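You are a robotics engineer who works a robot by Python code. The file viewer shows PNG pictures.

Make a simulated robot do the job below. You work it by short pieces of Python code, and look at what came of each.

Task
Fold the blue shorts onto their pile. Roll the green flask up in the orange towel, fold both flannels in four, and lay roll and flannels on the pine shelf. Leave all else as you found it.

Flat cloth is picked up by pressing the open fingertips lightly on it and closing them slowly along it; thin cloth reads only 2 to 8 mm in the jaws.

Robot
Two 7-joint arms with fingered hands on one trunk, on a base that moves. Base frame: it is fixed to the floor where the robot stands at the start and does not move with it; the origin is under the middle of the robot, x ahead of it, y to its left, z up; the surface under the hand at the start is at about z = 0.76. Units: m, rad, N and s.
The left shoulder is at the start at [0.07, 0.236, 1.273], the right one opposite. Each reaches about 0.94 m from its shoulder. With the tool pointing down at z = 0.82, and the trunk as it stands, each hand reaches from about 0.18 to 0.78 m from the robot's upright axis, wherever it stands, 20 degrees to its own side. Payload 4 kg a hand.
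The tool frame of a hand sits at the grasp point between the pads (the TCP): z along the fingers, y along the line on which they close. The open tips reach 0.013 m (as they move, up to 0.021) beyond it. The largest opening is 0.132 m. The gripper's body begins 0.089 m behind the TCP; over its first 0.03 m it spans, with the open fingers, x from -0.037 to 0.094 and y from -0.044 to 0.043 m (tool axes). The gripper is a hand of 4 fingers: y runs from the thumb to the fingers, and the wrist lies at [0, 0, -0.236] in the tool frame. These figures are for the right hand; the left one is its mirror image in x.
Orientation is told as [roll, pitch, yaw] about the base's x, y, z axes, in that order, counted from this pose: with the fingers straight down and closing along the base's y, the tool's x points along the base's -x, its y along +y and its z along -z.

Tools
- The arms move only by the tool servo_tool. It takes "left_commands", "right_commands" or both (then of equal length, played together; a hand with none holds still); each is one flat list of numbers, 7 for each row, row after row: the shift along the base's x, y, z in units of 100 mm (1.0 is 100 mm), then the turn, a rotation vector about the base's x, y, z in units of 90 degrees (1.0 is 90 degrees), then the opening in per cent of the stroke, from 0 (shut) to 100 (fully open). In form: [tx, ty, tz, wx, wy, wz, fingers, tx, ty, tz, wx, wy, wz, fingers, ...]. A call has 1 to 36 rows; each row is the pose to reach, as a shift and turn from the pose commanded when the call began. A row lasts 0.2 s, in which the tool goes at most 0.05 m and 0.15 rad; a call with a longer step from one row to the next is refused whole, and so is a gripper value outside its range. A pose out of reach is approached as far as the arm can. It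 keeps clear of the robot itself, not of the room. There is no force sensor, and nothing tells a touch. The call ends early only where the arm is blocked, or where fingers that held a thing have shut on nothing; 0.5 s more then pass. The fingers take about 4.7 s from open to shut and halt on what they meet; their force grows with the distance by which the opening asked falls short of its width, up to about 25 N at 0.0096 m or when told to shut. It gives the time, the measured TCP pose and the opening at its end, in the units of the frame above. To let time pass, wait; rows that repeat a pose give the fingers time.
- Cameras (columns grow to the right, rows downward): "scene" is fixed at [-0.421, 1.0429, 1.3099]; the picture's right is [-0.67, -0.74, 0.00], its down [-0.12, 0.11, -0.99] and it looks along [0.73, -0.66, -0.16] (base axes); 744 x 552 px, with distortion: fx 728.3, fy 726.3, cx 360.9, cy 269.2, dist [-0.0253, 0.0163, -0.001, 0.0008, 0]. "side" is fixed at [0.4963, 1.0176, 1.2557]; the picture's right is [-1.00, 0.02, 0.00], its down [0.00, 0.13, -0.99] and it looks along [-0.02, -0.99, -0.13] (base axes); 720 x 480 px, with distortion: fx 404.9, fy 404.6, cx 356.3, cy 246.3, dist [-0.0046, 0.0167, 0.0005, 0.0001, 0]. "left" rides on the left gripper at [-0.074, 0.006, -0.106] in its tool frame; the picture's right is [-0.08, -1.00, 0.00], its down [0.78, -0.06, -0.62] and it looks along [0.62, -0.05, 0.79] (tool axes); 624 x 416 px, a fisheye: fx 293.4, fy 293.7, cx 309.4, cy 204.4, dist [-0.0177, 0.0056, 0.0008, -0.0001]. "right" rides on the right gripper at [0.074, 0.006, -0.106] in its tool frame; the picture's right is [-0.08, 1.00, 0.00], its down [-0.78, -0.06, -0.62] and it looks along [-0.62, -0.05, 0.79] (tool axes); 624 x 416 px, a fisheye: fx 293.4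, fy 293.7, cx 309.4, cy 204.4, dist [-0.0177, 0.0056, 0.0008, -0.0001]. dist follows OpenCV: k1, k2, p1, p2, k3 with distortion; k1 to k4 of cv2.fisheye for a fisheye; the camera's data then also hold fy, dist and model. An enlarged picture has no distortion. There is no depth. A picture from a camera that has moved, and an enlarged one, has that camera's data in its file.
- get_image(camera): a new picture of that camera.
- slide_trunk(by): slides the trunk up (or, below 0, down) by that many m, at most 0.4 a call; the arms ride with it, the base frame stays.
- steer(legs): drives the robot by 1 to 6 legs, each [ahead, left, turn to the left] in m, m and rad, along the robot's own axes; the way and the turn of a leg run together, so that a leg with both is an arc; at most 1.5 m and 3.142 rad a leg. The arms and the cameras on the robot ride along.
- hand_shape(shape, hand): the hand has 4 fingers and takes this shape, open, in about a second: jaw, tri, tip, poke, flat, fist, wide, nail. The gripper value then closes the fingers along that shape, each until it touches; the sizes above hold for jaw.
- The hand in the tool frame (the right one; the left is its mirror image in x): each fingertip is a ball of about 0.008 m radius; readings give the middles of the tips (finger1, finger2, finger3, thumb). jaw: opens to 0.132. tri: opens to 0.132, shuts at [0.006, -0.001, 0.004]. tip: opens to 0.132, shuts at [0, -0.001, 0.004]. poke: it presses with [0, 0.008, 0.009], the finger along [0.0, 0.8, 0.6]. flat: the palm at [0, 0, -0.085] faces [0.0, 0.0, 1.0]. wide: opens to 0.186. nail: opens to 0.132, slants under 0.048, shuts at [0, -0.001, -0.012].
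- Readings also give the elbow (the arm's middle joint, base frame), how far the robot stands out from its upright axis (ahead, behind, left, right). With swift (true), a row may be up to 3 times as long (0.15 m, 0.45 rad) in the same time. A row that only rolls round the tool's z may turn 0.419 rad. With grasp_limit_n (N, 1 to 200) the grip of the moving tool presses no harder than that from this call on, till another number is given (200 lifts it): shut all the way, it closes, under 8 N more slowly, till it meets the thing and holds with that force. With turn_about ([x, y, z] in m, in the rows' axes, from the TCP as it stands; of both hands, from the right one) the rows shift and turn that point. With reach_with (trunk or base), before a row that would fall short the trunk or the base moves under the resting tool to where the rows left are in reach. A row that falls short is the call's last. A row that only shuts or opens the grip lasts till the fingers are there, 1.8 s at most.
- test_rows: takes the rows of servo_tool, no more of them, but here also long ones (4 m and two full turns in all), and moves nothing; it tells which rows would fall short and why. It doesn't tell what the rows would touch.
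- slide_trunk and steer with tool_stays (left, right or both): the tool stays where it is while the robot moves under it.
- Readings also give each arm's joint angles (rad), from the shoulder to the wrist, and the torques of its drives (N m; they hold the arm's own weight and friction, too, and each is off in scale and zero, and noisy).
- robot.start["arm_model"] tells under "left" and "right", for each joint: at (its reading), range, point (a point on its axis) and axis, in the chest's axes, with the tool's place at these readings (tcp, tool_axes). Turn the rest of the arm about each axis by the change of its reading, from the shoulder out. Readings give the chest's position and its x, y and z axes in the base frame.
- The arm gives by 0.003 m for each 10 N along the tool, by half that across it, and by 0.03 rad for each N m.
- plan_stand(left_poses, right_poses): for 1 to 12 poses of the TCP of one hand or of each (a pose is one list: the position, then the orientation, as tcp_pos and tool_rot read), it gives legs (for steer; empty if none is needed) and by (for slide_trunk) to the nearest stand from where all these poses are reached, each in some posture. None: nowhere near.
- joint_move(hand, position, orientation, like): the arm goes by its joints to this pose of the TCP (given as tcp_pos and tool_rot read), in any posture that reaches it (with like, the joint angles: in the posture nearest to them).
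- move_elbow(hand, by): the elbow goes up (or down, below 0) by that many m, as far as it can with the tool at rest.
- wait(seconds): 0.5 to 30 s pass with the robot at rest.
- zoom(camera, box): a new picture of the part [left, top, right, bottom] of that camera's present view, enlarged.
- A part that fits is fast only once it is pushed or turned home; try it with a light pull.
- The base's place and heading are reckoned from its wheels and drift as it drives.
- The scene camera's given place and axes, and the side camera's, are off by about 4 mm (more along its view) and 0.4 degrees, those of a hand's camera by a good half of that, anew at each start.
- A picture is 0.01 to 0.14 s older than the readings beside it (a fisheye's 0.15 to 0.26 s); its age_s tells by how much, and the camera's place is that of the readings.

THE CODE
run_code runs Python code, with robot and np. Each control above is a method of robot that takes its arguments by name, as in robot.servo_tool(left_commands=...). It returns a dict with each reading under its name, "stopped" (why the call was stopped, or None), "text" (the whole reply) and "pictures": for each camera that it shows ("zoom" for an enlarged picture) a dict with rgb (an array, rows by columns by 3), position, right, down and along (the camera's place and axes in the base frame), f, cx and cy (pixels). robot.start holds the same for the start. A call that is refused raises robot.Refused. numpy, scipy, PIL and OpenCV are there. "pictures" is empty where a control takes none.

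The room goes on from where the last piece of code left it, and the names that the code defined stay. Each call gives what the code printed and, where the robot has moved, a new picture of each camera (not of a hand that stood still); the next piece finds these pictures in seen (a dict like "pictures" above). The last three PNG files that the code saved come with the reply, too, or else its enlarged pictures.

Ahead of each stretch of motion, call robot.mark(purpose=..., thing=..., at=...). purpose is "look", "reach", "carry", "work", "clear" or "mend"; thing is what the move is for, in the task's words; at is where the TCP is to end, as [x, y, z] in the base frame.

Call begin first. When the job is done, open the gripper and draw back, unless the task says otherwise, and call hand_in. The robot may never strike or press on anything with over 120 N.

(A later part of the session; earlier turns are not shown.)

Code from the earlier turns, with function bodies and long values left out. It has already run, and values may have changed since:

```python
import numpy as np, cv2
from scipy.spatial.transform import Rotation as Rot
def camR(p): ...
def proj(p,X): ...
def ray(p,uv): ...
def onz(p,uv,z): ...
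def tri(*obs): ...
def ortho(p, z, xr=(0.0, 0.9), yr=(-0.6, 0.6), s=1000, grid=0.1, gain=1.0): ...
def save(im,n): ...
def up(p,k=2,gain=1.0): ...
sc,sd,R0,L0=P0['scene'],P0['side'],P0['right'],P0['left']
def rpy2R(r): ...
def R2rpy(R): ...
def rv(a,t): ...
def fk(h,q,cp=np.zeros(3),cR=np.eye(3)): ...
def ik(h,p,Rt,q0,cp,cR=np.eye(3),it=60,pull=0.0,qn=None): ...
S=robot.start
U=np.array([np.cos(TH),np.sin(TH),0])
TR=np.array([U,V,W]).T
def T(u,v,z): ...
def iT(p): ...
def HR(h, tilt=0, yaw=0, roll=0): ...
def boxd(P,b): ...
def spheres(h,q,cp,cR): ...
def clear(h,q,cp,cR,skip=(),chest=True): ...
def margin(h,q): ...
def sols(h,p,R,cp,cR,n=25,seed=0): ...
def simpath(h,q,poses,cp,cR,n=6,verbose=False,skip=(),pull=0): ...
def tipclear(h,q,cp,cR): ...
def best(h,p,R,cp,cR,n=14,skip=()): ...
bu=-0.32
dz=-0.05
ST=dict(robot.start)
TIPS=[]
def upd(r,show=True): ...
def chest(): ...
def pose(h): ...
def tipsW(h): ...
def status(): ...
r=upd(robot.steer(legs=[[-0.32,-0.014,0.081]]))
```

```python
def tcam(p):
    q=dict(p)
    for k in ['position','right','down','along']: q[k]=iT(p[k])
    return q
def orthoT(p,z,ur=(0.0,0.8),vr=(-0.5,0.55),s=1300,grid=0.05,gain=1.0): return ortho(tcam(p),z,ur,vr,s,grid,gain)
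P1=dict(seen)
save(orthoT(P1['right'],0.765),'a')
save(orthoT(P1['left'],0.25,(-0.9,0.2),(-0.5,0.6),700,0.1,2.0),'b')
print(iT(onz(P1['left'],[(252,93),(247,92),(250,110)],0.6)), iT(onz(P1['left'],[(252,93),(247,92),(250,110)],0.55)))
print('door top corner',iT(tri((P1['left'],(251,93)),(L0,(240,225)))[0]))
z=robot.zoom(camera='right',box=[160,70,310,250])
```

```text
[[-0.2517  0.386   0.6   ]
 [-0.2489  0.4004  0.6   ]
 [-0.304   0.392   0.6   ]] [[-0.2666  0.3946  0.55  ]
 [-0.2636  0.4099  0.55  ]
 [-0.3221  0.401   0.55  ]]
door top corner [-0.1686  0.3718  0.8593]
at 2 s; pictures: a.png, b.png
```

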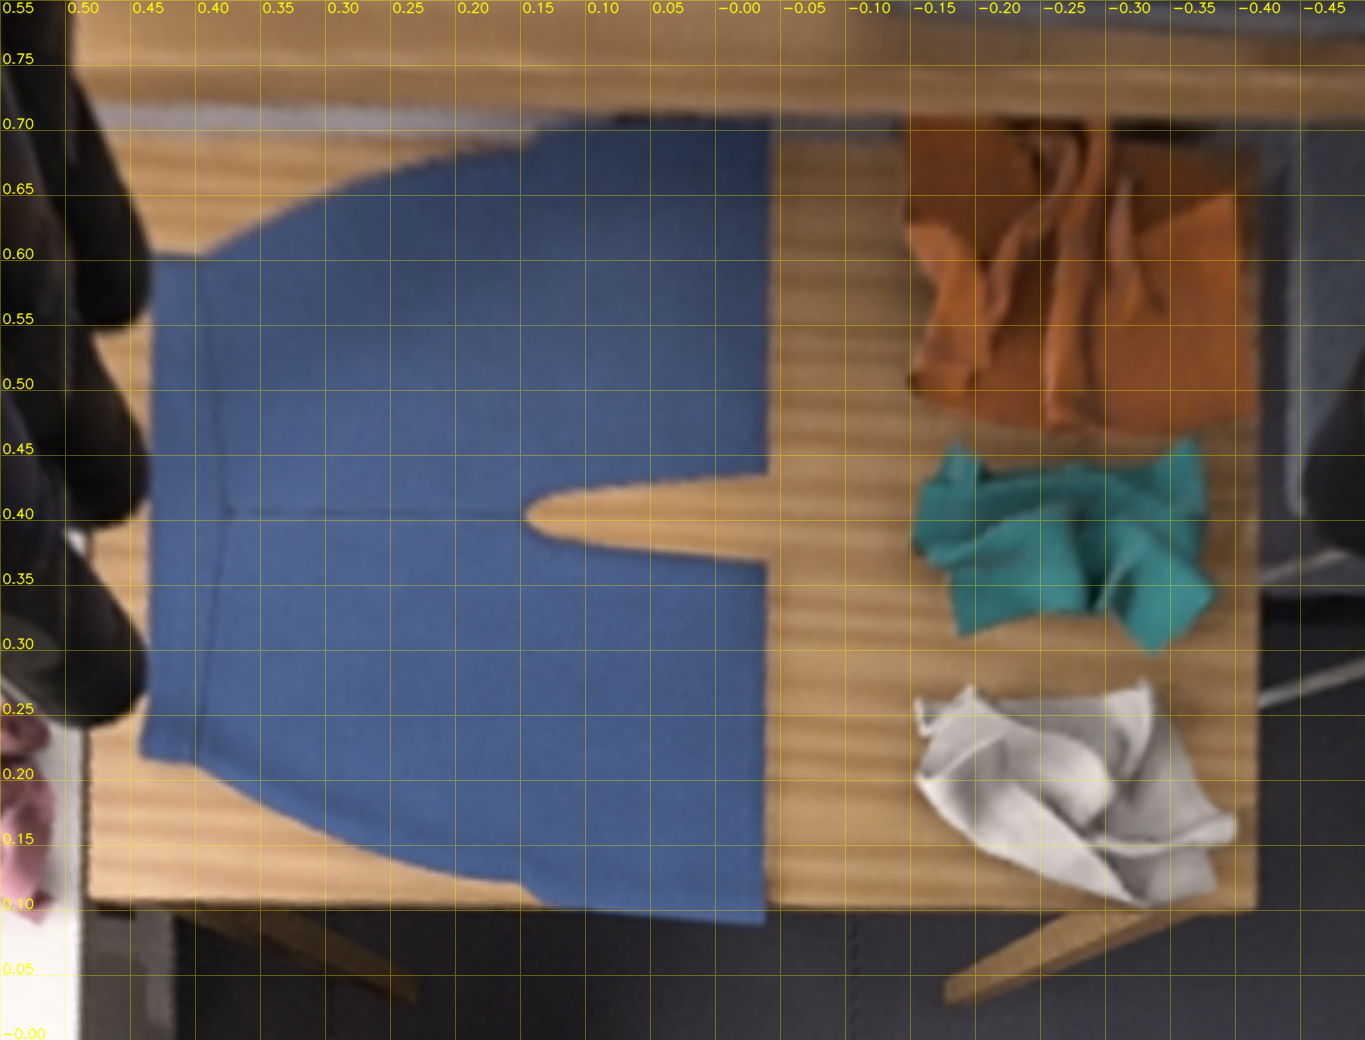

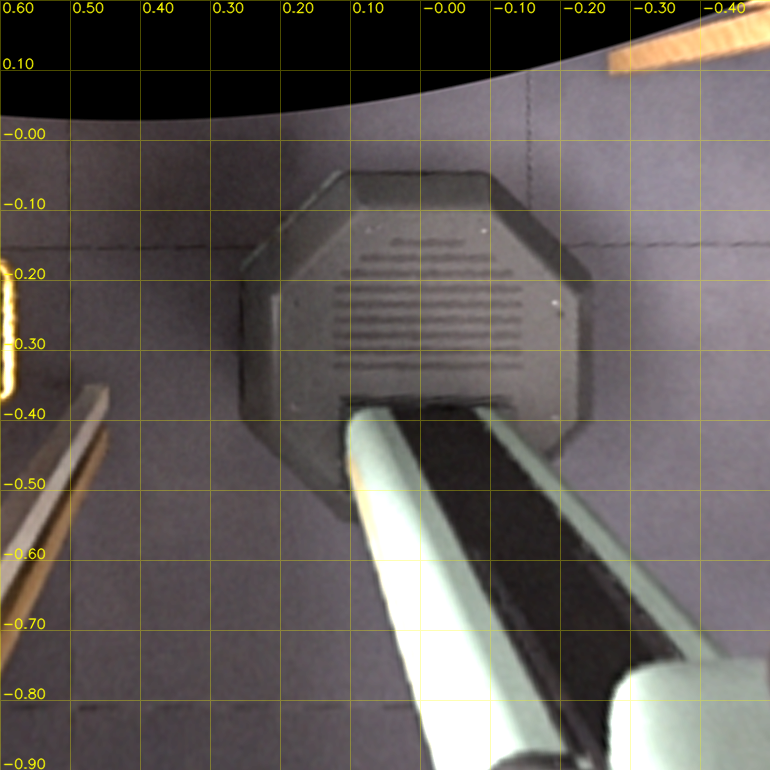

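```python
cp,cR=chest(); RDY={}
for h,rdy,q0,path in [('left',(0.27,0.41,0.94,45,-30),[-0.1,0.9,0.2,1.7,-1.1,-0.2,2.5],[(0.58,0.405,0.81,45,-30),(0.58,0.405,0.775,45,-30)]),
                   ('right',(0.29,-0.05,0.94,45,25),[0.3,0.2,-0.5,1.8,-0.5,-1.0,2.1],[(0.68,-0.02,0.81,45,25),(0.68,-0.02,0.775,45,25)])]:
    qg,e=ik(h,T(*rdy[:3]),HR(h,*rdy[3:]),q0,cp,cR); qs=np.array(ST[h+'_joint angles'])
    w=min(min(clear(h,qs+(qg-qs)*x,cp,cR)[:2],tipclear(h,qs+(qg-qs)*x,cp,cR)) for x in np.linspace(0,1,15))
    cp2=T(-0.16,0,1.273-0.08)
    o=simpath(h,qg,[(T(*b[:3]),HR(h,*b[3:])) for b in path],cp2,TR)
    print(h,qg.round(2),round(e,4),clear(h,qg,cp,cR),'| jm',w,'| after drive',clear(h,qg,cp2,TR),'| path',o[0][-1].round(2),o[1:])
    RDY[h]=(T(*rdy[:3]),HR(h,*rdy[3:]),qg)
```

```text
left [ 0.12  0.97  0.14  1.7  -1.17 -0.2   2.56] 0.0 (0.125, 'shelf', 'cam') | jm (0.052, 'shelf') | after drive (0.062, 'shelf', 'cam') | path [ 0.73  0.69 -0.33  0.87 -1.01 -0.21  2.1 ] ((0.028, 'shelf', 'wrist'), 0.31, np.float64(0.0))
right [ 0.26 -0.03 -0.15  1.92 -0.97 -1.31  2.32] 0.0 (0.103, 'chest', 'fore') | jm (0.012, 'shelf') | after drive (0.062, 'shelf', 'cam') | path [ 0.91 -0.04 -0.46  0.64 -0.4  -0.63  1.98] ((0.027, 'shelf', 'wrist'), 0.37, np.float64(0.0))
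at 2 s; pictures: none, as the robot has not moved
```

```python
cp,cR=chest(); RDY={}
for h,rdy,q0,path in [('left',(0.23,0.41,0.93,42,-30),[-0.1,0.9,0.2,1.7,-1.1,-0.2,2.5],[(0.58,0.405,0.81,48,-30),(0.58,0.405,0.775,48,-30)]),
                   ('right',(0.21,-0.10,0.92,42,25),[0.2,0.4,-0.6,2.1,-0.3,-1.3,2.1],[(0.68,-0.02,0.81,48,25),(0.68,-0.02,0.775,48,25)])]:
    qg,e=ik(h,T(*rdy[:3]),HR(h,*rdy[3:]),q0,cp,cR); qs=np.array(ST[h+'_joint angles'])
    w=min(min(clear(h,qs+(qg-qs)*x,cp,cR)[:2],tipclear(h,qs+(qg-qs)*x,cp,cR)) for x in np.linspace(0,1,25))
    cp2=T(-0.16,0,1.273-0.08)
    o=simpath(h,qg,[(T(*b[:3]),HR(h,*b[3:])) for b in path],cp2,TR)
    print(h,qg.round(2),round(e,4),clear(h,qg,cp,cR),'| jm',w,'| after drive',clear(h,qg,cp2,TR),'| path',o[0][-1].round(2),o[1:])
    RDY[h]=(T(*rdy[:3]),HR(h,*rdy[3:]),qg,w[0])
def jm(h,p,R,q): return upd(robot.joint_move(hand=h,position=[float(x) for x in p],orientation=[float(x) for x in R2rpy(R)],like=[float(x) for x in q]))
if RDY['left'][3]>0.06:
    robot.mark(purpose='reach',thing='blue shorts',at=list(RDY['left'][0]))
    r=jm('left',*RDY['left'][:3])
```

```text
left [-0.03  0.99  0.24  1.81 -1.2  -0.21  2.61] 0.0001 (0.159, 'shelf', 'cam') | jm (0.072, 'chest') | after drive (0.073, 'shelf', 'cam') | path [ 0.69  0.69 -0.31  0.89 -0.97 -0.16  2.08] ((0.04, 'shelf', 'wrist'), 0.3, np.float64(0.0))
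right [-0.08 -0.4   0.11  2.2  -0.61 -1.46  1.49] 0.0002 (0.058, 'chest', 'fore') | jm (0.043, 'shelf') | after drive (0.058, 'chest', 'fore') | path [ 0.8  -0.15 -0.14  0.73 -0.23 -0.7   1.56] ((0.042, 'wall', 'cam'), 0.12, np.float64(0.0))
t 8.2 base [-0.3116, -0.027, 0.076] chest(T) [-0.312 -0.002  1.273]
left T [0.2299 0.4099 0.9303] open 0.132 q [-0.07  1.    0.28  1.85 -1.19 -0.21  2.63] (0.16, 'shelf', 'cam') tq [13.14, 16.56, 5.61, 2.68, 0.96, 0.31, 0.01]
right T [0.0235 0.0117 1.4276] open 0.132 q [ 2.89  0.08 -2.33  1.41  1.4   1.8  -2.52] (0.177, 'chest', 'cam') tq [8.7, 6.12, 2.26, -5.37, 0.06, -0.12, -0.05]
at 8 s; pictures: scene, right, left, side
```

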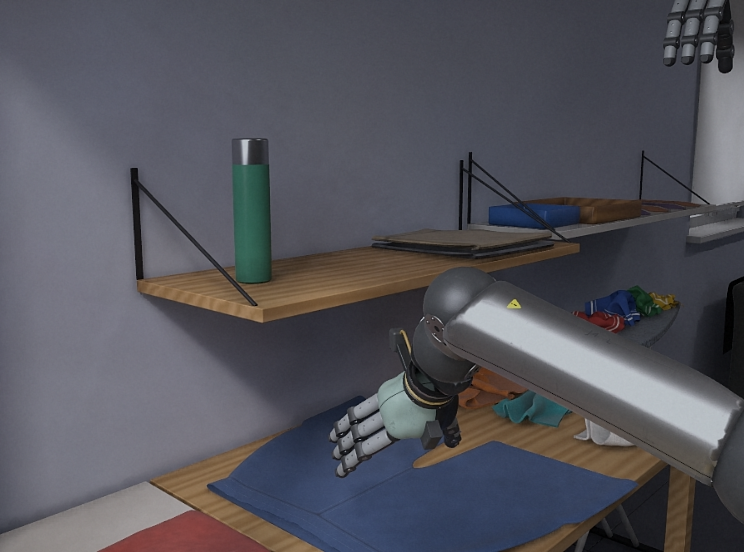

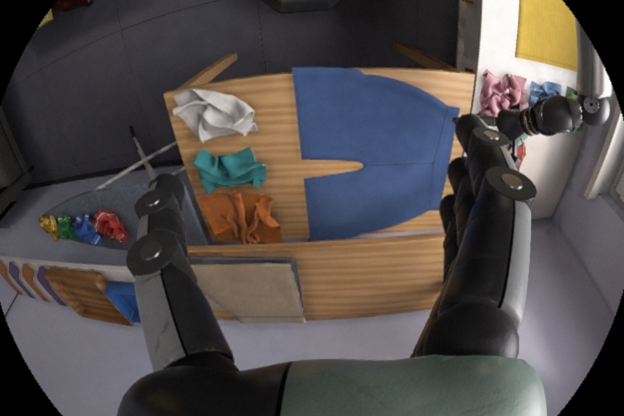

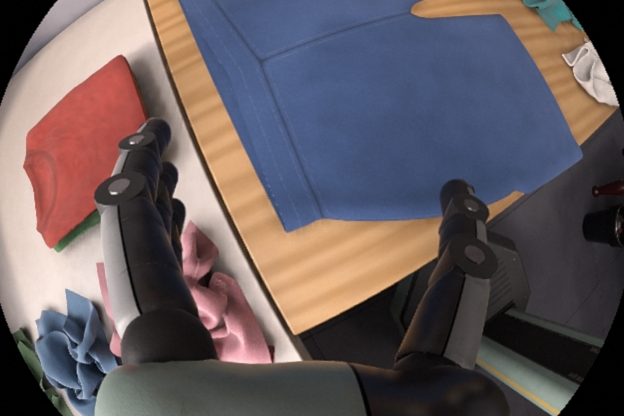

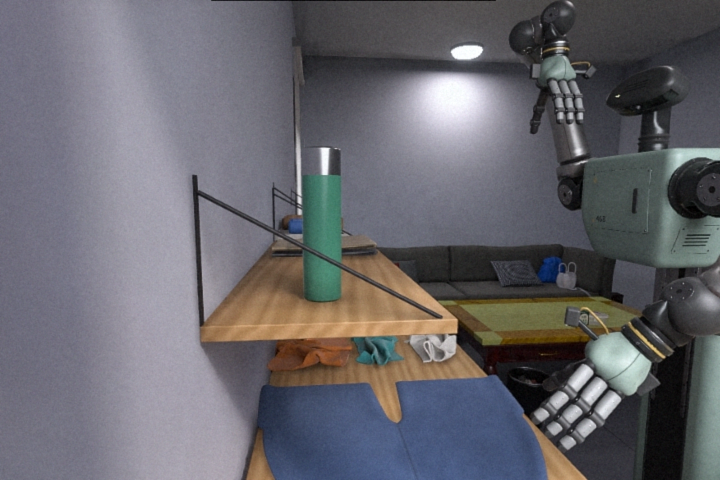

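```python
z1=robot.zoom(camera='scene',box=[320,320,500,490])['pictures']['zoom']
z2=robot.zoom(camera='side',box=[520,280,720,460])['pictures']['zoom']
def family(h,p,R,q0,cp,cR,steps=14,ds=0.25):
    q,e=ik(h,p,R,q0,cp,cR); out=[q] if e<1e-3 else []
    for sg in [1,-1]:
        qq=q.copy(); prev=None; L=[]
        for i in range(steps):
            t,Rr,pts,ax=fk(h,qq,cp,cR); J=np.vstack([np.cross(ax,t-pts).T,ax.T]); n=np.linalg.svd(J)[2][-1]
            if prev is None: n=n*np.sign(n[2])*sg
            elif n@prev<0: n=-n
            prev=n; q2,e=ik(h,p,R,qq+ds*n,cp,cR)
            if e>1e-3 or margin(h,q2)<0.01: break
            qq=q2; L.append(qq)
        out=out+L if sg==1 else L[::-1]+out
    return out
cp,cR=chest(); h='right'; qs=np.array(ST[h+'_joint angles'])
for qg in family(h,T(0.21,-0.12,0.92),HR(h,42,25),[0.2,0.4,-0.6,2.1,-0.3,-1.3,2.1],cp,cR):
    w=min(min(clear(h,qs+(qg-qs)*x,cp,cR)[:2],tipclear(h,qs+(qg-qs)*x,cp,cR)) for x in np.linspace(0,1,25))
    o=simpath(h,qg,[(T(0.68,-0.02,0.81),HR(h,48,25)),(T(0.68,-0.02,0.775),HR(h,48,25))],T(-0.16,0,1.193),TR)
    print(qg.round(2),clear(h,qg,cp,cR),w,o[0][-1].round(2),o[1:3])
```

```text
[ 0.06 -0.15 -0.34  2.19  1.38 -1.54  0.05] (0.059, 'chest', 'fore') (0.049, 'shelf') [ 0.8  -0.33  0.26  0.74  0.02 -0.75  1.  ] ((0.042, 'wall', 'cam'), 0.0)
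[ 0.02 -0.2  -0.29  2.2   1.17 -1.52  0.16] (0.055, 'chest', 'fore') (0.046, 'shelf') [ 0.8  -0.33  0.26  0.74  0.02 -0.75  1.  ] ((0.042, 'wall', 'cam'), 0.0)
[-0.02 -0.25 -0.24  2.22  0.97 -1.51  0.29] (0.052, 'chest', 'fore') (0.046, 'shelf') [ 0.8  -0.33  0.26  0.74  0.02 -0.75  1.  ] ((0.042, 'wall', 'cam'), 0.0)
[-0.06 -0.29 -0.19  2.23  0.77 -1.5   0.41] (0.049, 'chest', 'fore') (0.047, 'shelf') [ 0.8  -0.33  0.26  0.74  0.02 -0.75  1.  ] ((0.042, 'wall', 'cam'), 0.0)
[-0.09 -0.33 -0.14  2.23  0.57 -1.49  0.54] (0.047, 'chest', 'fore') (0.047, 'chest') [ 0.8  -0.33  0.26  0.74  0.02 -0.75  1.  ] ((0.042, 'wall', 'cam'), 0.0)
[-0.11 -0.37 -0.08  2.24  0.37 -1.48  0.67] (0.046, 'chest', 'fore') (0.045, 'chest') [ 0.8  -0.33  0.26  0.74  0.02 -0.75  1.  ] ((0.042, 'wall', 'cam'), 0.0)
[-0.12 -0.4  -0.03  2.24  0.17 -1.48  0.8 ] (0.045, 'chest', 'fore') (0.044, 'chest') [ 0.8  -0.33  0.26  0.74  0.02 -0.75  1.  ] ((0.042, 'wall', 'cam'), 0.0)
at 8 s; pictures: 016_zoom.png, 017_zoom.png
```

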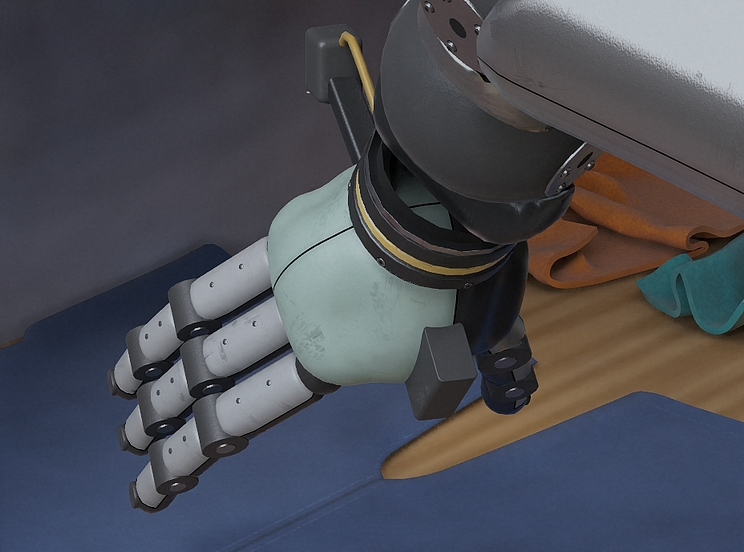

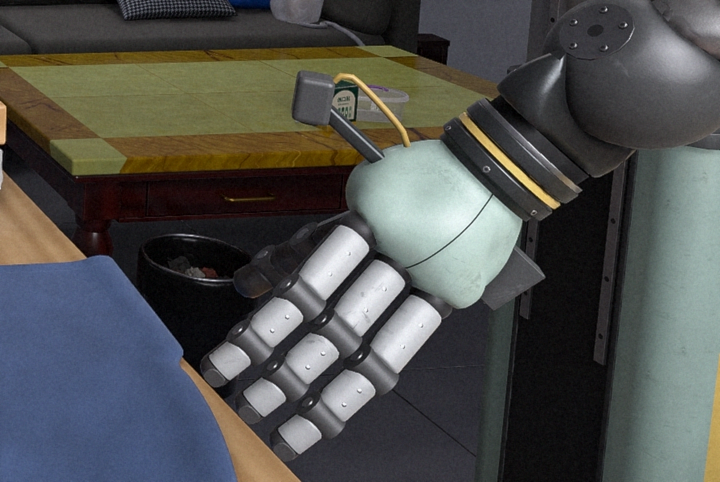

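```python
p,R=pose('left')
for a,b in [((422,420),(494,308)),((475,378),(545,277)),((136,497),(285,450)),((118,383),(212,372))]:
    X,e=tri((z1,a),(z2,b)); print((X-p)@R,e)
cp,cR=chest(); h='right'; qs=np.array(ST[h+'_joint angles'])
for tgt in [(0.21,-0.16,0.92),(0.24,-0.12,0.90)]:
  for qg in family(h,T(*tgt),HR(h,42,25),[0.26,0.2,-0.4,2.1,-1.1,-1.2,2.6],cp,cR):
    w=min(min(clear(h,qs+(qg-qs)*x,cp,cR)[:2],tipclear(h,qs+(qg-qs)*x,cp,cR)) for x in np.linspace(0,1,25))
    o=simpath(h,qg,[(T(0.68,-0.02,0.81),HR(h,48,25)),(T(0.68,-0.02,0.775),HR(h,48,25))],T(-0.16,0,1.193),TR)
    print(qg.round(2),clear(h,qg,cp,cR),w,o[0][-1].round(2),o[1:3])
  print()
```

```text
[ 0.0555  0.008  -0.119 ] [0.0042, 0.0042]
[ 0.0584 -0.0008 -0.1486] [0.0065, 0.0065]
[ 0.0236  0.0827 -0.0081] [0.0042, 0.0042]
[-0.0234  0.0798 -0.0079] [0.0036, 0.0036]

[ 0.3   0.5  -0.38  2.07 -1.16 -1.    2.96] (0.155, 'shelf', 'cam') (0.032, 'shelf') [ 0.93  0.04 -0.69  0.68 -0.43 -0.51  2.23] ((0.038, 'shelf', 'fore'), 0.19)
[ 0.23  0.37 -0.24  2.06 -1.24 -1.06  2.87] (0.154, 'shelf', 'cam') (0.026, 'shelf') [ 0.91  0.02 -0.6   0.69 -0.41 -0.55  2.13] ((0.042, 'wall', 'cam'), 0.31)
[ 0.18  0.23 -0.11  2.05 -1.32 -1.13  2.76] (0.138, 'chest', 'fore') (0.021, 'shelf') [ 0.88 -0.   -0.52  0.69 -0.39 -0.58  2.03] ((0.042, 'wall', 'cam'), 0.38)
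[ 0.15  0.08  0.01  2.04 -1.39 -1.2   2.64] (0.119, 'chest', 'fore') (0.026, 'shelf') [ 0.86 -0.02 -0.45  0.7  -0.36 -0.6   1.95] ((0.042, 'wall', 'cam'), 0.38)
[ 0.13 -0.07  0.13  2.04 -1.44 -1.27  2.51] (0.102, 'chest', 'fore') (0.02, 'shelf') [ 0.85 -0.04 -0.4   0.7  -0.35 -0.62  1.89] ((0.042, 'wall', 'cam'), 0.36)
[ 0.13 -0.2   0.23  2.04 -1.44 -1.34  2.35] (0.089, 'chest', 'fore') (0.022, 'shelf') [ 0.85 -0.05 -0.38  0.7  -0.34 -0.63  1.87] ((0.042, 'wall', 'cam'), 0.35)
[ 0.11 -0.3   0.29  2.05 -1.36 -1.38  2.17] (0.081, 'chest', 'fore') (0.015, 'shelf') [ 0.85 -0.05 -0.38  0.7  -0.34 -0.63  1.86] ((0.042, 'wall', 'cam'), 0.35)
[ 0.09 -0.36  0.32  2.06 -1.22 -1.4   1.99] (0.077, 'chest', 'fore') (0.01, 'shelf') [ 0.84 -0.06 -0.35  0.71 -0.33 -0.64  1.83] ((0.042, 'wall', 'cam'), 0.31)
at 8 s; pictures: none, as the robot has not moved
```

```python
cp,cR=chest(); h='right'; qs=np.array(ST[h+'_joint angles']); C=[]
for tgt,tl,yw in [((0.16,-0.16,0.88),35,30),((0.14,-0.2,0.88),35,35),((0.12,-0.14,0.88),35,40),((0.15,-0.08,0.88),40,45)]:
  for qg in family(h,T(*tgt),HR(h,tl,yw),[0.2,0.4,-0.4,2.1,-1.1,-1.0,2.6],cp,cR)[::2]:
    w=min(min(clear(h,qs+(qg-qs)*x,cp,cR)[:2],tipclear(h,qs+(qg-qs)*x,cp,cR)) for x in np.linspace(0,1,25))
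    o=simpath(h,qg,[(T(0.40,-0.06,0.86),HR(h,48,25)),(T(0.68,-0.02,0.81),HR(h,48,25))],T(-0.16,0,1.193),TR)
    print(len(C),qg.round(2),clear(h,qg,cp,cR),w,o[0][-1].round(2),o[1:3]); C.append((T(*tgt),HR(h,tl,yw),qg))
  print()
```

```text
0 [ 0.03  0.65 -0.07  2.26 -1.45 -0.74  2.97] (0.166, 'table', 'palm') (0.082, 'shelf') [ 0.91  0.05 -0.59  0.8  -0.47 -0.63  2.18] ((0.041, 'shelf', 'wrist'), 0.0)


1 [ 0.52  0.86 -0.9   2.22 -0.9  -0.71  2.98] (0.153, 'chest', 'wrist') (0.096, 'shelf') [ 0.97  0.1  -0.77  0.79 -0.51 -0.55  2.38] ((0.032, 'shelf', 'fore'), 0.0)
2 [ 0.29  0.69 -0.57  2.21 -1.11 -0.77  2.89] (0.153, 'chest', 'wrist') (0.098, 'shelf') [ 0.97  0.1  -0.77  0.79 -0.51 -0.55  2.38] ((0.032, 'shelf', 'fore'), 0.0)
3 [ 0.13  0.45 -0.29  2.19 -1.36 -0.86  2.8 ] (0.146, 'chest', 'fore') (0.099, 'table') [ 0.92  0.06 -0.61  0.79 -0.48 -0.62  2.21] ((0.041, 'shelf', 'wrist'), 0.12)
at 8 s; pictures: none, as the robot has not moved
```

```python
p,R,qg=C[3]
p=T(0.15,-0.08,0.90); qg,e=ik('right',p,R,qg,*chest()); print(qg,e)
robot.mark(purpose='reach',thing='blue shorts',at=list(p))
r=jm('right',p,R,qg)
r=upd(robot.hand_shape(shape='tip',hand='left'),False); r=upd(robot.hand_shape(shape='tip',hand='right'))
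print(ST['left_fingertips'],ST['right_fingertips'])
```

```text
[ 0.2047  0.4642 -0.304   2.2272 -1.4661 -0.8405  2.9419] 1.867929817211125e-05
t 15.8 base [-0.3116, -0.027, 0.076] chest(T) [-0.312 -0.003  1.273]
left T [0.2303 0.41   0.9298] open 0.132 q [-0.07  1.    0.27  1.85 -1.19 -0.21  2.62] (0.16, 'shelf', 'cam') tq [13.46, 15.97, 5.6, 2.6, 1.01, 0.39, -0.03]
right T [ 0.1501 -0.0795  0.9   ] open 0.132 q [ 0.3   0.64 -0.49  2.25 -1.29 -0.79  3.  ] (0.149, 'chest', 'wrist') tq [9.49, 5.47, 5.28, 3.84, 1.22, 0.13, -0.03]
t 17.6 base [-0.3116, -0.027, 0.076] chest(T) [-0.312 -0.003  1.273]
left T [0.2304 0.41   0.9298] open 0.132 q [-0.07  1.    0.27  1.85 -1.19 -0.21  2.62] (0.16, 'shelf', 'cam') tq [13.49, 16.14, 5.59, 2.64, 1.01, 0.37, -0.05]
right T [ 0.1503 -0.0796  0.9001] open 0.132 q [ 0.3   0.64 -0.49  2.25 -1.29 -0.79  3.  ] (0.149, 'chest', 'wrist') tq [9.1, 5.0, 5.01, 3.62, 1.27, 0.03, -0.06]
[[-0.023, 0.1035, -0.0121], [0.0002, 0.0735, 0.0056], [0.023, 0.1024, -0.012], [-0.0003, -0.0759, 0.0031]] [[0.0236, 0.1, -0.0097], [-0.0005, 0.0738, 0.0046], [-0.0234, 0.1006, -0.0096], [0.0, -0.0758, 0.0032]]
at 18 s; pictures: scene, right, side
```

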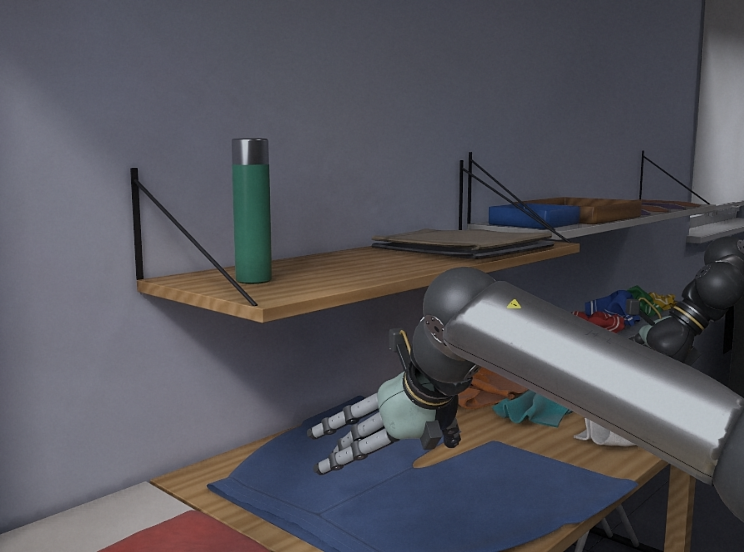

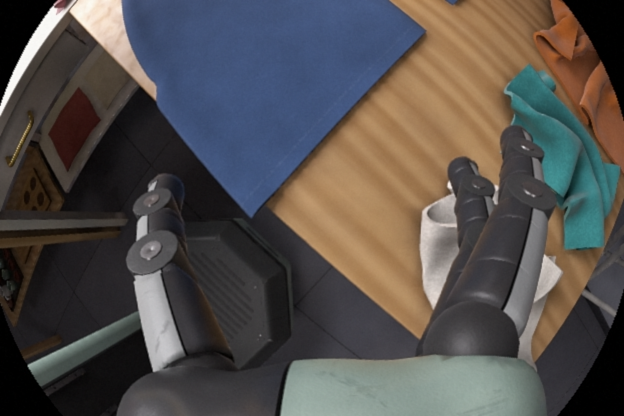

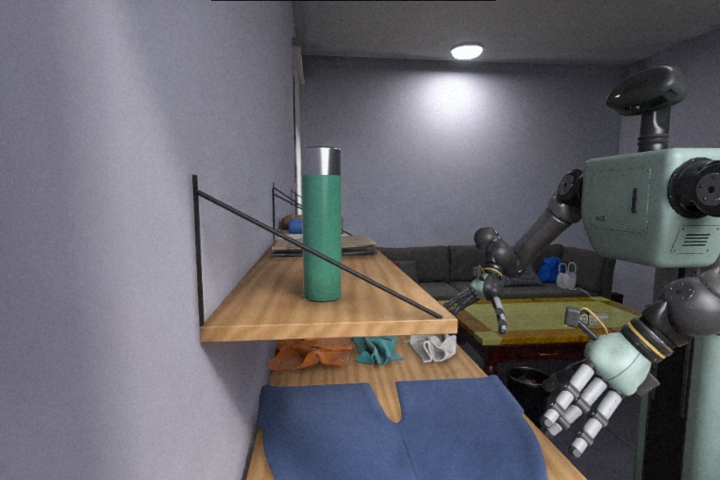

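```python
for bu,dz in [(-0.16,-0.10),(-0.16,-0.16),(-0.19,-0.16)]:
  cp=T(bu,0,1.273+dz); print(bu,dz)
  for h,g,yaw,q0 in [('left',(0.58,0.405),-22,[0.6,0.5,0.1,1.2,-1.0,-0.8,2.1]),('right',(0.668,-0.015),8,[0.9,0.1,-0.6,0.9,-0.3,-1.0,2.2])]:
    F=family(h,T(*g,0.775),HR(h,38,yaw),q0,cp,TR)
    for q in F[::2]:
        c=clear(h,q,cp,TR,skip=('wall',))
        if c[0]>0.015 and margin(h,q)>0.1: print('   ',h,q.round(2),c,iT(fk(h,q,cp,TR)[2][3]).round(2))
```

```text
-0.16 -0.1
    left [ 0.78  0.71 -0.42  1.   -1.04 -0.39  2.37] (0.027, 'shelf', 'wrist') [0.12 0.45 1.  ]
    left [ 0.71  0.58 -0.07  0.97 -1.11 -0.62  2.16] (0.046, 'shelf', 'wrist') [0.12 0.42 0.97]
    left [ 0.68  0.42  0.25  0.96 -1.12 -0.88  1.93] (0.057, 'table', 'palm') [0.13 0.38 0.95]
    left [ 0.69  0.26  0.53  1.   -1.03 -1.11  1.65] (0.057, 'table', 'palm') [0.14 0.34 0.94]
    left [ 0.71  0.12  0.72  1.07 -0.83 -1.28  1.32] (0.057, 'table', 'palm') [0.15 0.3  0.93]
    left [ 0.73  0.02  0.81  1.14 -0.53 -1.37  0.97] (0.057, 'table', 'palm') [0.15 0.26 0.93]
    left [ 0.75 -0.05  0.84  1.18 -0.18 -1.4   0.62] (0.057, 'table', 'palm') [0.16 0.24 0.93]
    left [ 0.8  -0.09  0.85  1.19  0.17 -1.4   0.28] (0.057, 'table', 'palm') [0.17 0.23 0.95]
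    left [ 0.87 -0.11  0.88  1.15  0.52 -1.37 -0.07] (0.053, 'shelf', 'wrist') [0.19 0.22 0.96]
    right [ 1.04 -0.03 -0.8   0.65 -0.47 -0.83  2.6 ] (0.037, 'shelf', 'fore') [ 0.22 -0.2   1.02]
    right [ 0.94 -0.09 -0.57  0.71 -0.26 -0.93  2.24] (0.057, 'table', 'palm') [ 0.2  -0.19  0.99]
    right [ 0.88 -0.17 -0.38  0.73 -0.01 -0.97  1.88] (0.057, 'table', 'palm') [ 0.19 -0.17  0.98]
    right [ 0.86 -0.28 -0.19  0.71  0.25 -0.94  1.51] (0.057, 'table', 'palm') [ 0.18 -0.14  0.98]
-0.16 -0.16
    left [ 0.84  0.73 -0.36  1.07 -1.18 -0.46  2.46] (0.03, 'shelf', 'wrist') [0.13 0.46 0.96]
    left [ 0.78  0.58 -0.01  1.04 -1.27 -0.71  2.28] (0.051, 'shelf', 'wrist') [0.13 0.42 0.93]
    left [ 0.76  0.42  0.31  1.02 -1.3  -0.98  2.08] (0.057, 'table', 'palm') [0.15 0.38 0.91]
    left [ 0.78  0.26  0.59  1.05 -1.24 -1.24  1.83] (0.057, 'table', 'palm') [0.16 0.34 0.9 ]
    left [ 0.79  0.12  0.77  1.13 -1.04 -1.42  1.51] (0.057, 'table', 'palm') [0.17 0.3  0.89]
    left [ 0.8   0.02  0.83  1.21 -0.72 -1.5   1.17] (0.057, 'table', 'palm') [0.17 0.27 0.89]
    left [ 0.79 -0.04  0.82  1.27 -0.36 -1.53  0.83] (0.057, 'table', 'palm') [0.17 0.24 0.89]
    left [ 0.8  -0.07  0.77  1.29  0.01 -1.53  0.51] (0.057, 'table', 'palm') [0.17 0.23 0.89]
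    left [ 0.83 -0.08  0.73  1.27  0.38 -1.52  0.18] (0.057, 'table', 'palm') [0.18 0.23 0.9 ]
    right [ 1.06 -0.01 -0.69  0.79 -0.58 -0.98  2.62] (0.054, 'shelf', 'wrist') [ 0.22 -0.21  0.96]
    right [ 0.96 -0.08 -0.5   0.85 -0.33 -1.08  2.27] (0.057, 'table', 'palm') [ 0.21 -0.2   0.94]
    right [ 0.89 -0.16 -0.37  0.88 -0.05 -1.12  1.9 ] (0.057, 'table', 'palm') [ 0.19 -0.17  0.92]
    right [ 0.87 -0.26 -0.24  0.86  0.25 -1.1   1.53] (0.057, 'table', 'palm') [ 0.18 -0.14  0.92]
-0.19 -0.16
    left [ 0.96  0.68 -0.44  0.88 -1.13 -0.43  2.37] (0.029, 'shelf', 'wrist') [0.12 0.44 0.98]
    left [ 0.89  0.56 -0.09  0.86 -1.18 -0.69  2.18] (0.05, 'shelf', 'wrist') [0.13 0.42 0.95]
    left [ 0.85  0.42  0.24  0.86 -1.16 -0.95  1.96] (0.057, 'table', 'palm') [0.13 0.38 0.93]
    left [ 0.84  0.28  0.52  0.92 -1.05 -1.19  1.69] (0.057, 'table', 'palm') [0.14 0.35 0.91]
    left [ 0.84  0.15  0.69  1.01 -0.82 -1.35  1.36] (0.057, 'table', 'palm') [0.15 0.31 0.9 ]
    left [ 0.84  0.06  0.75  1.09 -0.5  -1.43  1.02] (0.057, 'table', 'palm') [0.15 0.28 0.9 ]
    left [ 0.85 -0.    0.75  1.13 -0.15 -1.45  0.68] (0.057, 'table', 'palm') [0.16 0.26 0.9 ]
    left [ 0.89 -0.03  0.75  1.13  0.22 -1.45  0.34] (0.057, 'table', 'palm') [0.16 0.24 0.91]
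    left [ 0.95 -0.05  0.76  1.08  0.57 -1.42 -0.  ] (0.057, 'table', 'palm') [0.18 0.24 0.93]
    right [ 1.31 -0.13 -0.98  0.3  -0.65 -0.61  2.81] (0.016, 'shelf', 'fore') [ 0.21 -0.17  1.04]
    right [ 1.2  -0.11 -0.72  0.45 -0.51 -0.81  2.54] (0.039, 'shelf', 'fore') [ 0.21 -0.18  1.01]
    right [ 1.1  -0.14 -0.5   0.55 -0.29 -0.94  2.21] (0.057, 'table', 'palm') [ 0.2  -0.17  0.98]
    right [ 1.04 -0.21 -0.32  0.59 -0.02 -0.99  1.85] (0.057, 'table', 'palm') [ 0.18 -0.16  0.97]
    right [ 1.04 -0.3  -0.13  0.57  0.25 -0.96  1.49] (0.057, 'table', 'palm') [ 0.18 -0.13  0.97]
at 18 s; pictures: none, as the robot has not moved
```

```python
from scipy.interpolate import PchipInterpolator
CMD={}; OP={'left':100.,'right':100.}
def sync():
    for h in ['left','right']: CMD[h]=pose(h)
sync()
def mkrows(h,wps,ease=True):
    # wps: (p,R,open%,nrows); None keeps the value
    p0,R0=CMD[h]; ts=[0]; Y=[np.r_[np.zeros(6),OP[h]]]; p,R,o=p0,R0,OP[h]
    for w in wps:
        p=p if w[0] is None else np.array(w[0]); R=R if w[1] is None else w[1]; o=o if w[2] is None else w[2]
        ts.append(ts[-1]+w[3]); Y.append(np.r_[p-p0,Rot.from_matrix(R@R0.T).as_rotvec(),o])
    Y=np.array(Y); n=ts[-1]; tt=np.arange(1,n+1)
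    if ease: 
        f=PchipInterpolator(np.r_[-1.0,ts,n+1.0],np.vstack([Y[:1],Y,Y[-1:]]),axis=0); A=f(tt)
    else: A=np.stack([np.interp(tt,ts,Y[:,i]) for i in range(7)],1)
    return A
def flat(A): return [float(x) for x in np.c_[A[:,:3]*10,A[:,3:6]/(np.pi/2),np.clip(A[:,6],0,100)].round(5).ravel()]
def mv(left=None,right=None,go=True,ease=True,minc=0.015,skip=(),show=True,**kw):
    A={h:mkrows(h,w,ease) for h,w in [('left',left),('right',right)] if w}
    n=max(len(a) for a in A.values())
    for h in A: A[h]=np.vstack([A[h]]+[A[h][-1:]]*(n-len(A[h])))
    cp,cR=chest(); ok=True
    for h,a in A.items():
        p0,R0=CMD[h]; poses=[(p0+x[:3],Rot.from_rotvec(x[3:6]).as_matrix()@R0) for x in a]
        d=np.diff(np.vstack([np.zeros(7),a]),axis=0)
        o=simpath(h,np.array(ST[h+'_joint angles']),poses,cp,cR,n=1,skip=skip)
        print(h,'rows',n,'maxstep %.3f %.3f'%(np.linalg.norm(d[:,:3],axis=1).max(),np.linalg.norm(d[:,3:6],axis=1).max()),'sim',o[0][-1].round(2),o[1:])
        if o[1][0]<minc: ok=False
    args={h+'_commands':flat(a) for h,a in A.items()}
    t=robot.test_rows(**args); short=[(k,v) for k,v in t.items() if 'short' in k and v and str(v).strip() not in('no row','none','None')]
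    if short or not go: print('TEST',[l for l in t['text'].split('\n') if 'fingertips' not in l])
    if not go: return t
    if not ok or (short and not kw.pop('force',False)): print('NOT RUN'); return None
    kw.pop('force',None)
    r=robot.servo_tool(**args,**kw); upd(r,show)
    for h,a in A.items():
        p0,R0=CMD[h]; CMD[h]=(p0+a[-1,:3],Rot.from_rotvec(a[-1,3:6]).as_matrix()@R0); OP[h]=float(np.clip(a[-1,6],0,100))
        err=np.linalg.norm(CMD[h][0]-pose(h)[0])
        if r.get('stopped') or err>0.012: print('  resync',h,round(err,4)); CMD[h]=pose(h)
    return r
t=mv(left=[(T(0.27,0.41,0.96),HR('left',38,-22),70,8)],right=[(T(0.29,-0.03,0.96),HR('right',38,8),70,8)],go=False)
print(t)
```

```text
left rows 8 maxstep 0.009 0.028 sim [ 0.24  1.03  0.04  1.79 -1.29 -0.34  2.86] ((0.112, 'shelf', 'cam'), 0.15, np.float64(0.0))
right rows 8 maxstep 0.029 0.119 sim [ 0.42 -0.18 -0.2   1.82 -1.35 -1.71  2.95] ((0.073, 'chest', 'fore'), 0.0, np.float64(0.02))
TEST ['right hand would fall short: row 2, 3, 4, 5, 6, 7, 8 (row 2: joint 5, 7 at its end (1 is at the shoulder); short by 0.009 m and 0.035 rad; another posture of the arm reaches the last pose; with reach_with the robot looks for a place from which the rows are in reach)']
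{'stopped': None, 'text': 'right hand would fall short: row 2, 3, 4, 5, 6, 7, 8 (row 2: joint 5, 7 at its end (1 is at the shoulder); short by 0.009 m and 0.035 rad; another posture of the arm reaches the last pose; with reach_with the robot looks for a place from which the rows are in reach)\nleft fingertips at the last pose, as now bent (base frame): [[0.276, 0.526, 0.984], [0.26, 0.5, 0.956], [0.242, 0.537, 0.955], [0.215, 0.357, 0.957]]\nright fingertips at the last pose, as now bent (base frame): [[0.325, -0.102, 0.982], [0.31, -0.078, 0.956], [0.289, -0.109, 0.953], [0.277, 0.068, 0.957]]', 'right hand would fall short': 'row 2, 3, 4, 5, 6, 7, 8 (row 2: joint 5, 7 at its end (1 is at the shoulder); short by 0.009 m and 0.035 rad; another posture of the arm reaches the last pose; with reach_with the robot looks for a place from which the rows are in reach)', 'left fingertips at the last pose, as now bent (base frame)': [[0.276, 0.526, 0.984], [0.26, 0.5, 0.956], [0.242, 0.537, 0.955], [0.215, 0.357, 0.957]], 'right fingertips at the last pose, as now bent (base frame)': [[0.325, -0.102, 0.982], [0.31, -0.078, 0.956], [0.289, -0.109, 0.953], [0.277, 0.068, 0.957]], 'pictures': {}}
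at 18 s; pictures: scene, side
```

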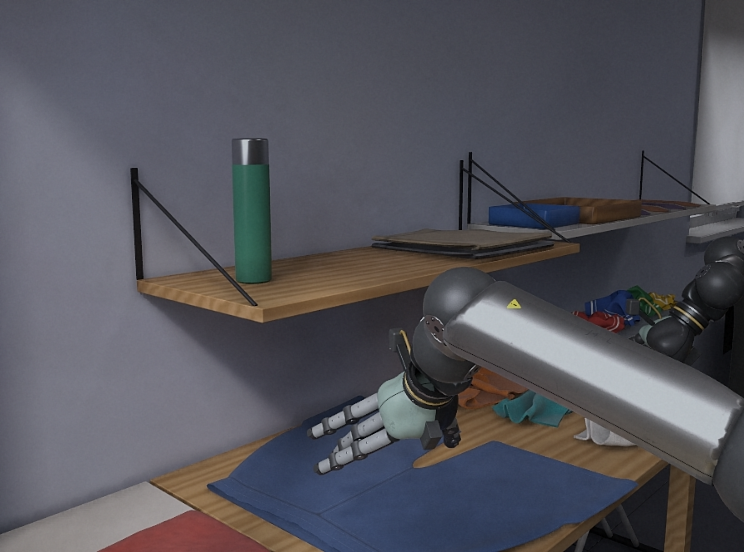

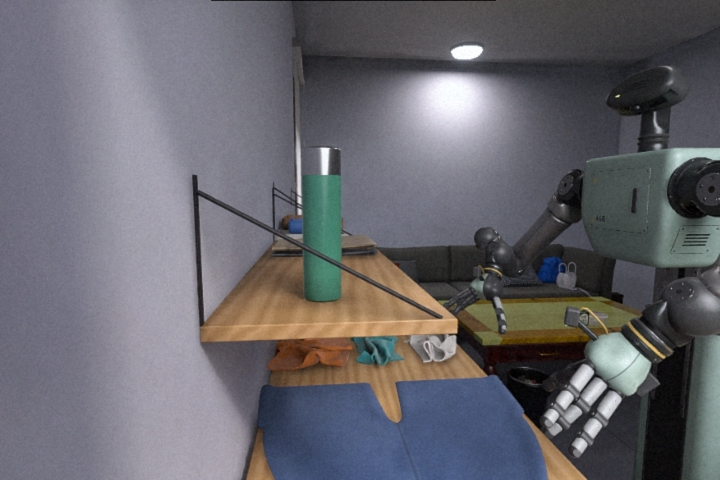

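```python
for tl,yw in [(48,35),(50,28),(45,30)]:
    t=mv(left=[(T(0.28,0.41,0.95),HR('left',45,-24),70,8)],right=[(T(0.32,-0.04,0.95),HR('right',tl,yw),70,8)],go=False)
print(t.keys())
```

```text
left rows 8 maxstep 0.010 0.021 sim [ 0.11  0.97  0.15  1.77 -1.15 -0.29  2.68] ((0.116, 'shelf', 'cam'), 0.28, np.float64(0.0))
right rows 8 maxstep 0.033 0.042 sim [ 0.57  0.39 -0.53  1.82 -1.05 -0.87  2.78] ((0.079, 'shelf', 'cam'), 0.01, np.float64(0.0))
TEST ['every row is in reach']
left rows 8 maxstep 0.010 0.021 sim [ 0.11  0.97  0.15  1.77 -1.15 -0.29  2.68] ((0.116, 'shelf', 'cam'), 0.28, np.float64(0.0))
right rows 8 maxstep 0.033 0.064 sim [ 0.51  0.39 -0.56  1.88 -0.88 -0.99  2.75] ((0.085, 'shelf', 'cam'), 0.01, np.float64(0.0))
TEST ['every row is in reach']
left rows 8 maxstep 0.010 0.021 sim [ 0.11  0.97  0.15  1.77 -1.15 -0.29  2.68] ((0.116, 'shelf', 'cam'), 0.28, np.float64(0.0))
right rows 8 maxstep 0.033 0.051 sim [ 0.58  0.32 -0.5   1.81 -1.16 -1.    2.89] ((0.075, 'shelf', 'cam'), 0.0, np.float64(0.0))
TEST ['every row is in reach']
dict_keys(['stopped', 'text', 'every row is in reach', 'left fingertips at the last pose, as now bent (base frame)', 'right fingertips at the last pose, as now bent (base frame)', 'pictures'])
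at 18 s; pictures: scene, side
```

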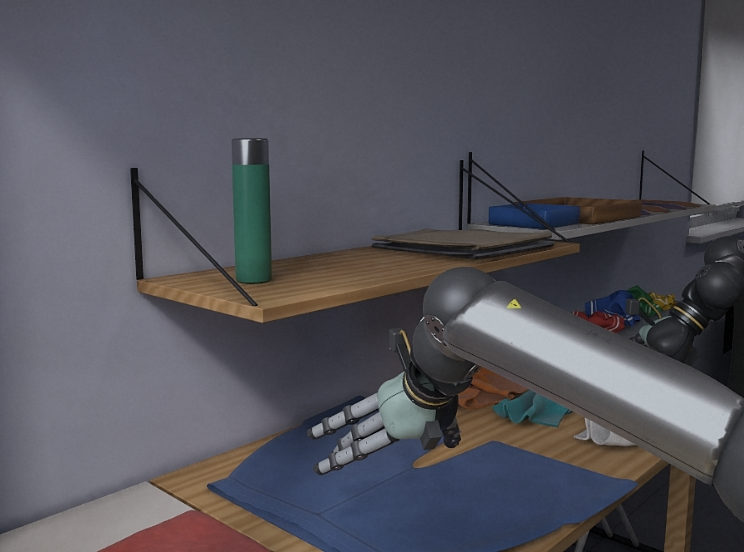

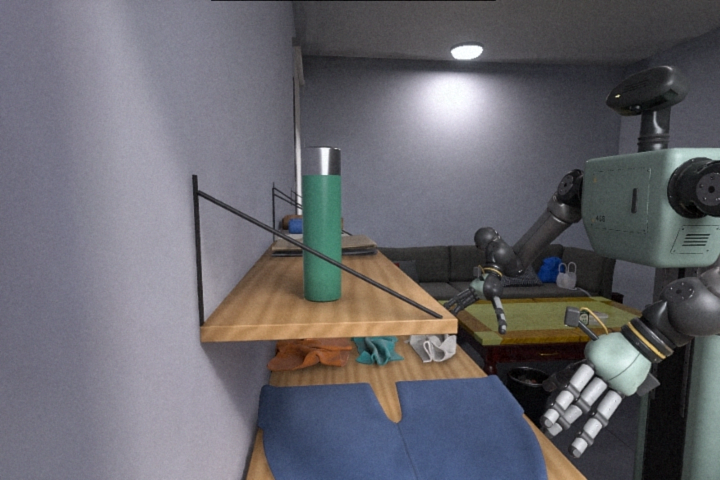

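```python
def slide(by,**kw):
    r=upd(robot.slide_trunk(by=by,**kw)); sync(); return r
def drive(a,l=0,t=0,**kw):
    r=upd(robot.steer(legs=[[a,l,t]],**kw)); sync(); return r
robot.mark(purpose='reach',thing='blue shorts',at=list(T(0.58,0.405,0.78)))
r=mv(left=[(T(0.28,0.41,0.95),HR('left',45,-24),70,8)],right=[(T(0.32,-0.04,0.95),HR('right',50,28),70,8)])
print(ST['left_fingertips'],ST['right_fingertips'])
r=slide(-0.10)
print(ST['left_opening'],ST['left_fingertips'],ST['right_fingertips'])
cp,cR=chest()
for h in ['left','right']: print(h,clear(h,np.array(ST[h+'_joint angles']),cp+0.155*U,cR))
```

```text
left rows 8 maxstep 0.010 0.021 sim [ 0.11  0.97  0.15  1.77 -1.15 -0.29  2.68] ((0.116, 'shelf', 'cam'), 0.28, np.float64(0.0))
right rows 8 maxstep 0.033 0.064 sim [ 0.51  0.39 -0.56  1.88 -0.88 -0.99  2.75] ((0.085, 'shelf', 'cam'), 0.01, np.float64(0.0))
  >> ["left joints allow a turn about the tool's z of: [5.934, -0.349]", "right joints allow a turn about the tool's z of: [1.047, -6.283]"]
t 19.7 base [-0.3116, -0.027, 0.076] chest(T) [-0.311 -0.002  1.273]
left T [0.2798 0.4099 0.9505] open 0.0964 q [ 0.1   0.97  0.16  1.79 -1.15 -0.29  2.69] (0.118, 'shelf', 'cam') tq [15.54, 15.23, 5.74, 3.01, 1.15, 0.33, -0.03]
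right T [ 0.3201 -0.0403  0.95  ] open 0.0964 q [ 0.46  0.33 -0.48  1.89 -0.89 -1.01  2.68] (0.086, 'shelf', 'cam') tq [12.87, 1.1, 4.23, 4.83, 1.3, 0.57, -0.08]
[[-0.023, 0.1034, -0.0121], [0.0003, 0.0536, 0.0049], [0.023, 0.1035, -0.0133], [0.0004, -0.0578, 0.0044]] [[0.0228, 0.1032, -0.0135], [0.0006, 0.0555, 0.0043], [-0.0225, 0.1034, -0.0124], [-0.0005, -0.0578, 0.0044]]
t 21.4 base [-0.3116, -0.027, 0.076] chest(T) [-0.312 -0.003  1.172]
left T [0.2802 0.4099 0.8516] open 0.0921 q [ 0.1   0.98  0.15  1.79 -1.15 -0.29  2.7 ] (0.126, 'table', 'palm') tq [15.65, 15.29, 5.42, 2.59, 1.17, 0.25, -0.1]
right T [ 0.3203 -0.0404  0.8504] open 0.0932 q [ 0.46  0.34 -0.48  1.89 -0.89 -1.01  2.68] (0.117, 'table', 'palm') tq [12.88, 1.15, 4.28, 4.57, 1.32, 0.52, -0.09]
0.0921 [[-0.0229, 0.0992, -0.0086], [0.0003, 0.0536, 0.0049], [0.0231, 0.0989, -0.009], [-0.0003, -0.056, 0.0046]] [[0.0231, 0.101, -0.0107], [-0.0005, 0.0535, 0.0064], [-0.0229, 0.1008, -0.0113], [-0.0003, -0.0562, 0.0035]]
left (0.067, 'shelf', 'cam')
right (0.07, 'shelf', 'wrist')
at 21 s; pictures: scene, right, left, side
```

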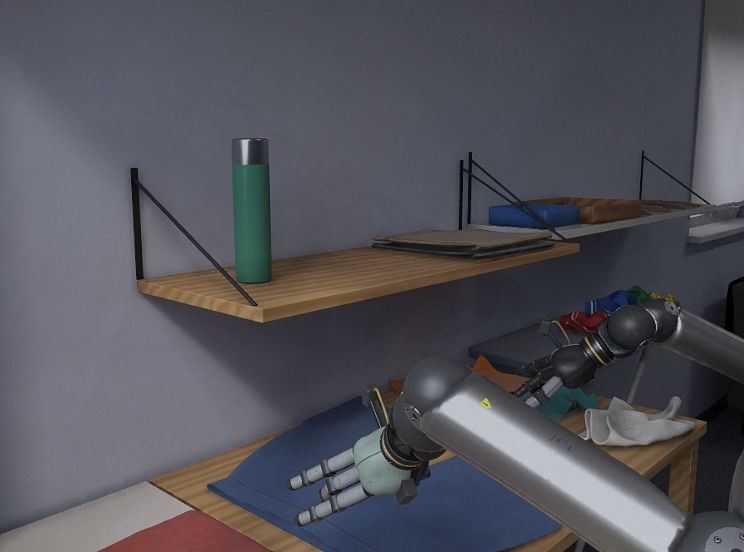

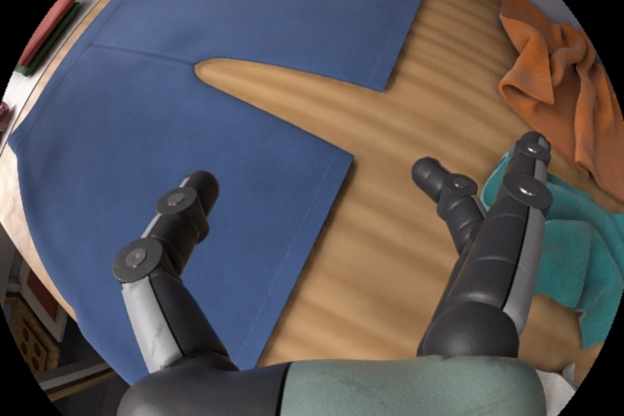

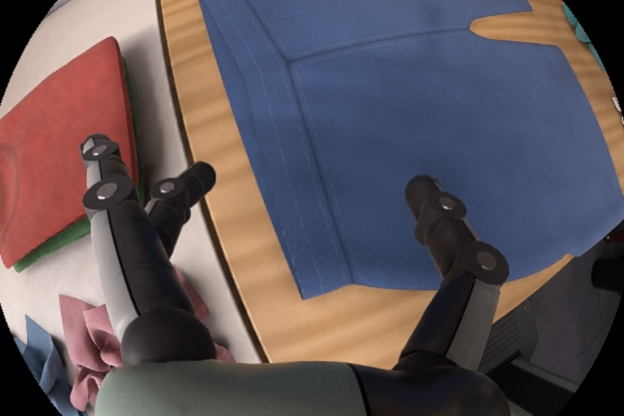

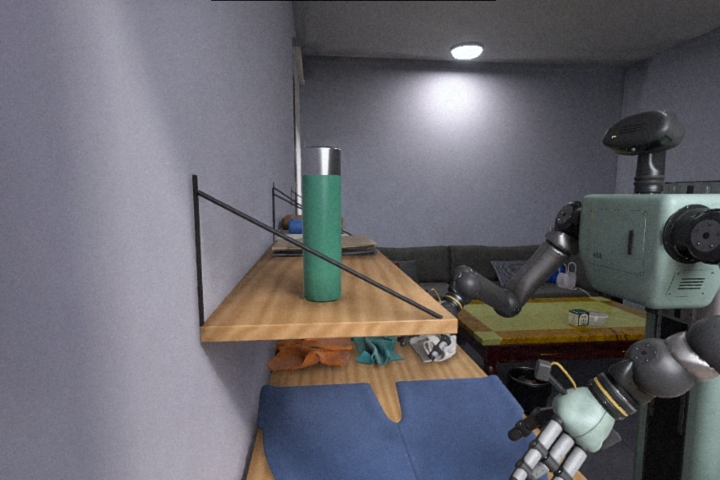

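```python
P2=dict(seen)
r=drive(0.155)
P3={k:robot.get_image(camera=k)['pictures'][k] for k in ['left','right']}
r=mv(left=[(T(0.575,0.40,0.815),HR('left',38,-22),35,11)],right=[(T(0.655,-0.005,0.815),HR('right',38,8),35,11)])
```

```text
t 23.5 base [-0.1643, -0.0172, 0.077] chest(T) [-0.159 -0.003  1.172]
left T [0.4322 0.4101 0.8505] open 0.0921 q [ 0.1   0.98  0.16  1.79 -1.14 -0.29  2.69] (0.068, 'shelf', 'cam') tq [15.59, 16.32, 5.67, 2.96, 1.1, 0.36, -0.03]
right T [ 0.4718 -0.0398  0.85  ] open 0.0932 q [ 0.46  0.34 -0.48  1.89 -0.9  -1.02  2.68] (0.072, 'shelf', 'cam') tq [12.7, 0.99, 4.63, 4.88, 1.27, 0.34, -0.06]
left rows 11 maxstep 0.020 0.017 sim [ 0.78  0.73 -0.33  1.1  -1.15 -0.46  2.45] ((-0.008, 'shelf', 'wrist'), 0.29, np.float64(0.0))
right rows 11 maxstep 0.026 0.055 sim [ 0.99 -0.03 -0.68  0.84 -0.49 -1.01  2.55] ((0.019, 'shelf', 'wrist'), 0.33, np.float64(0.0))
NOT RUN
at 24 s; pictures: scene, right, left, side
```

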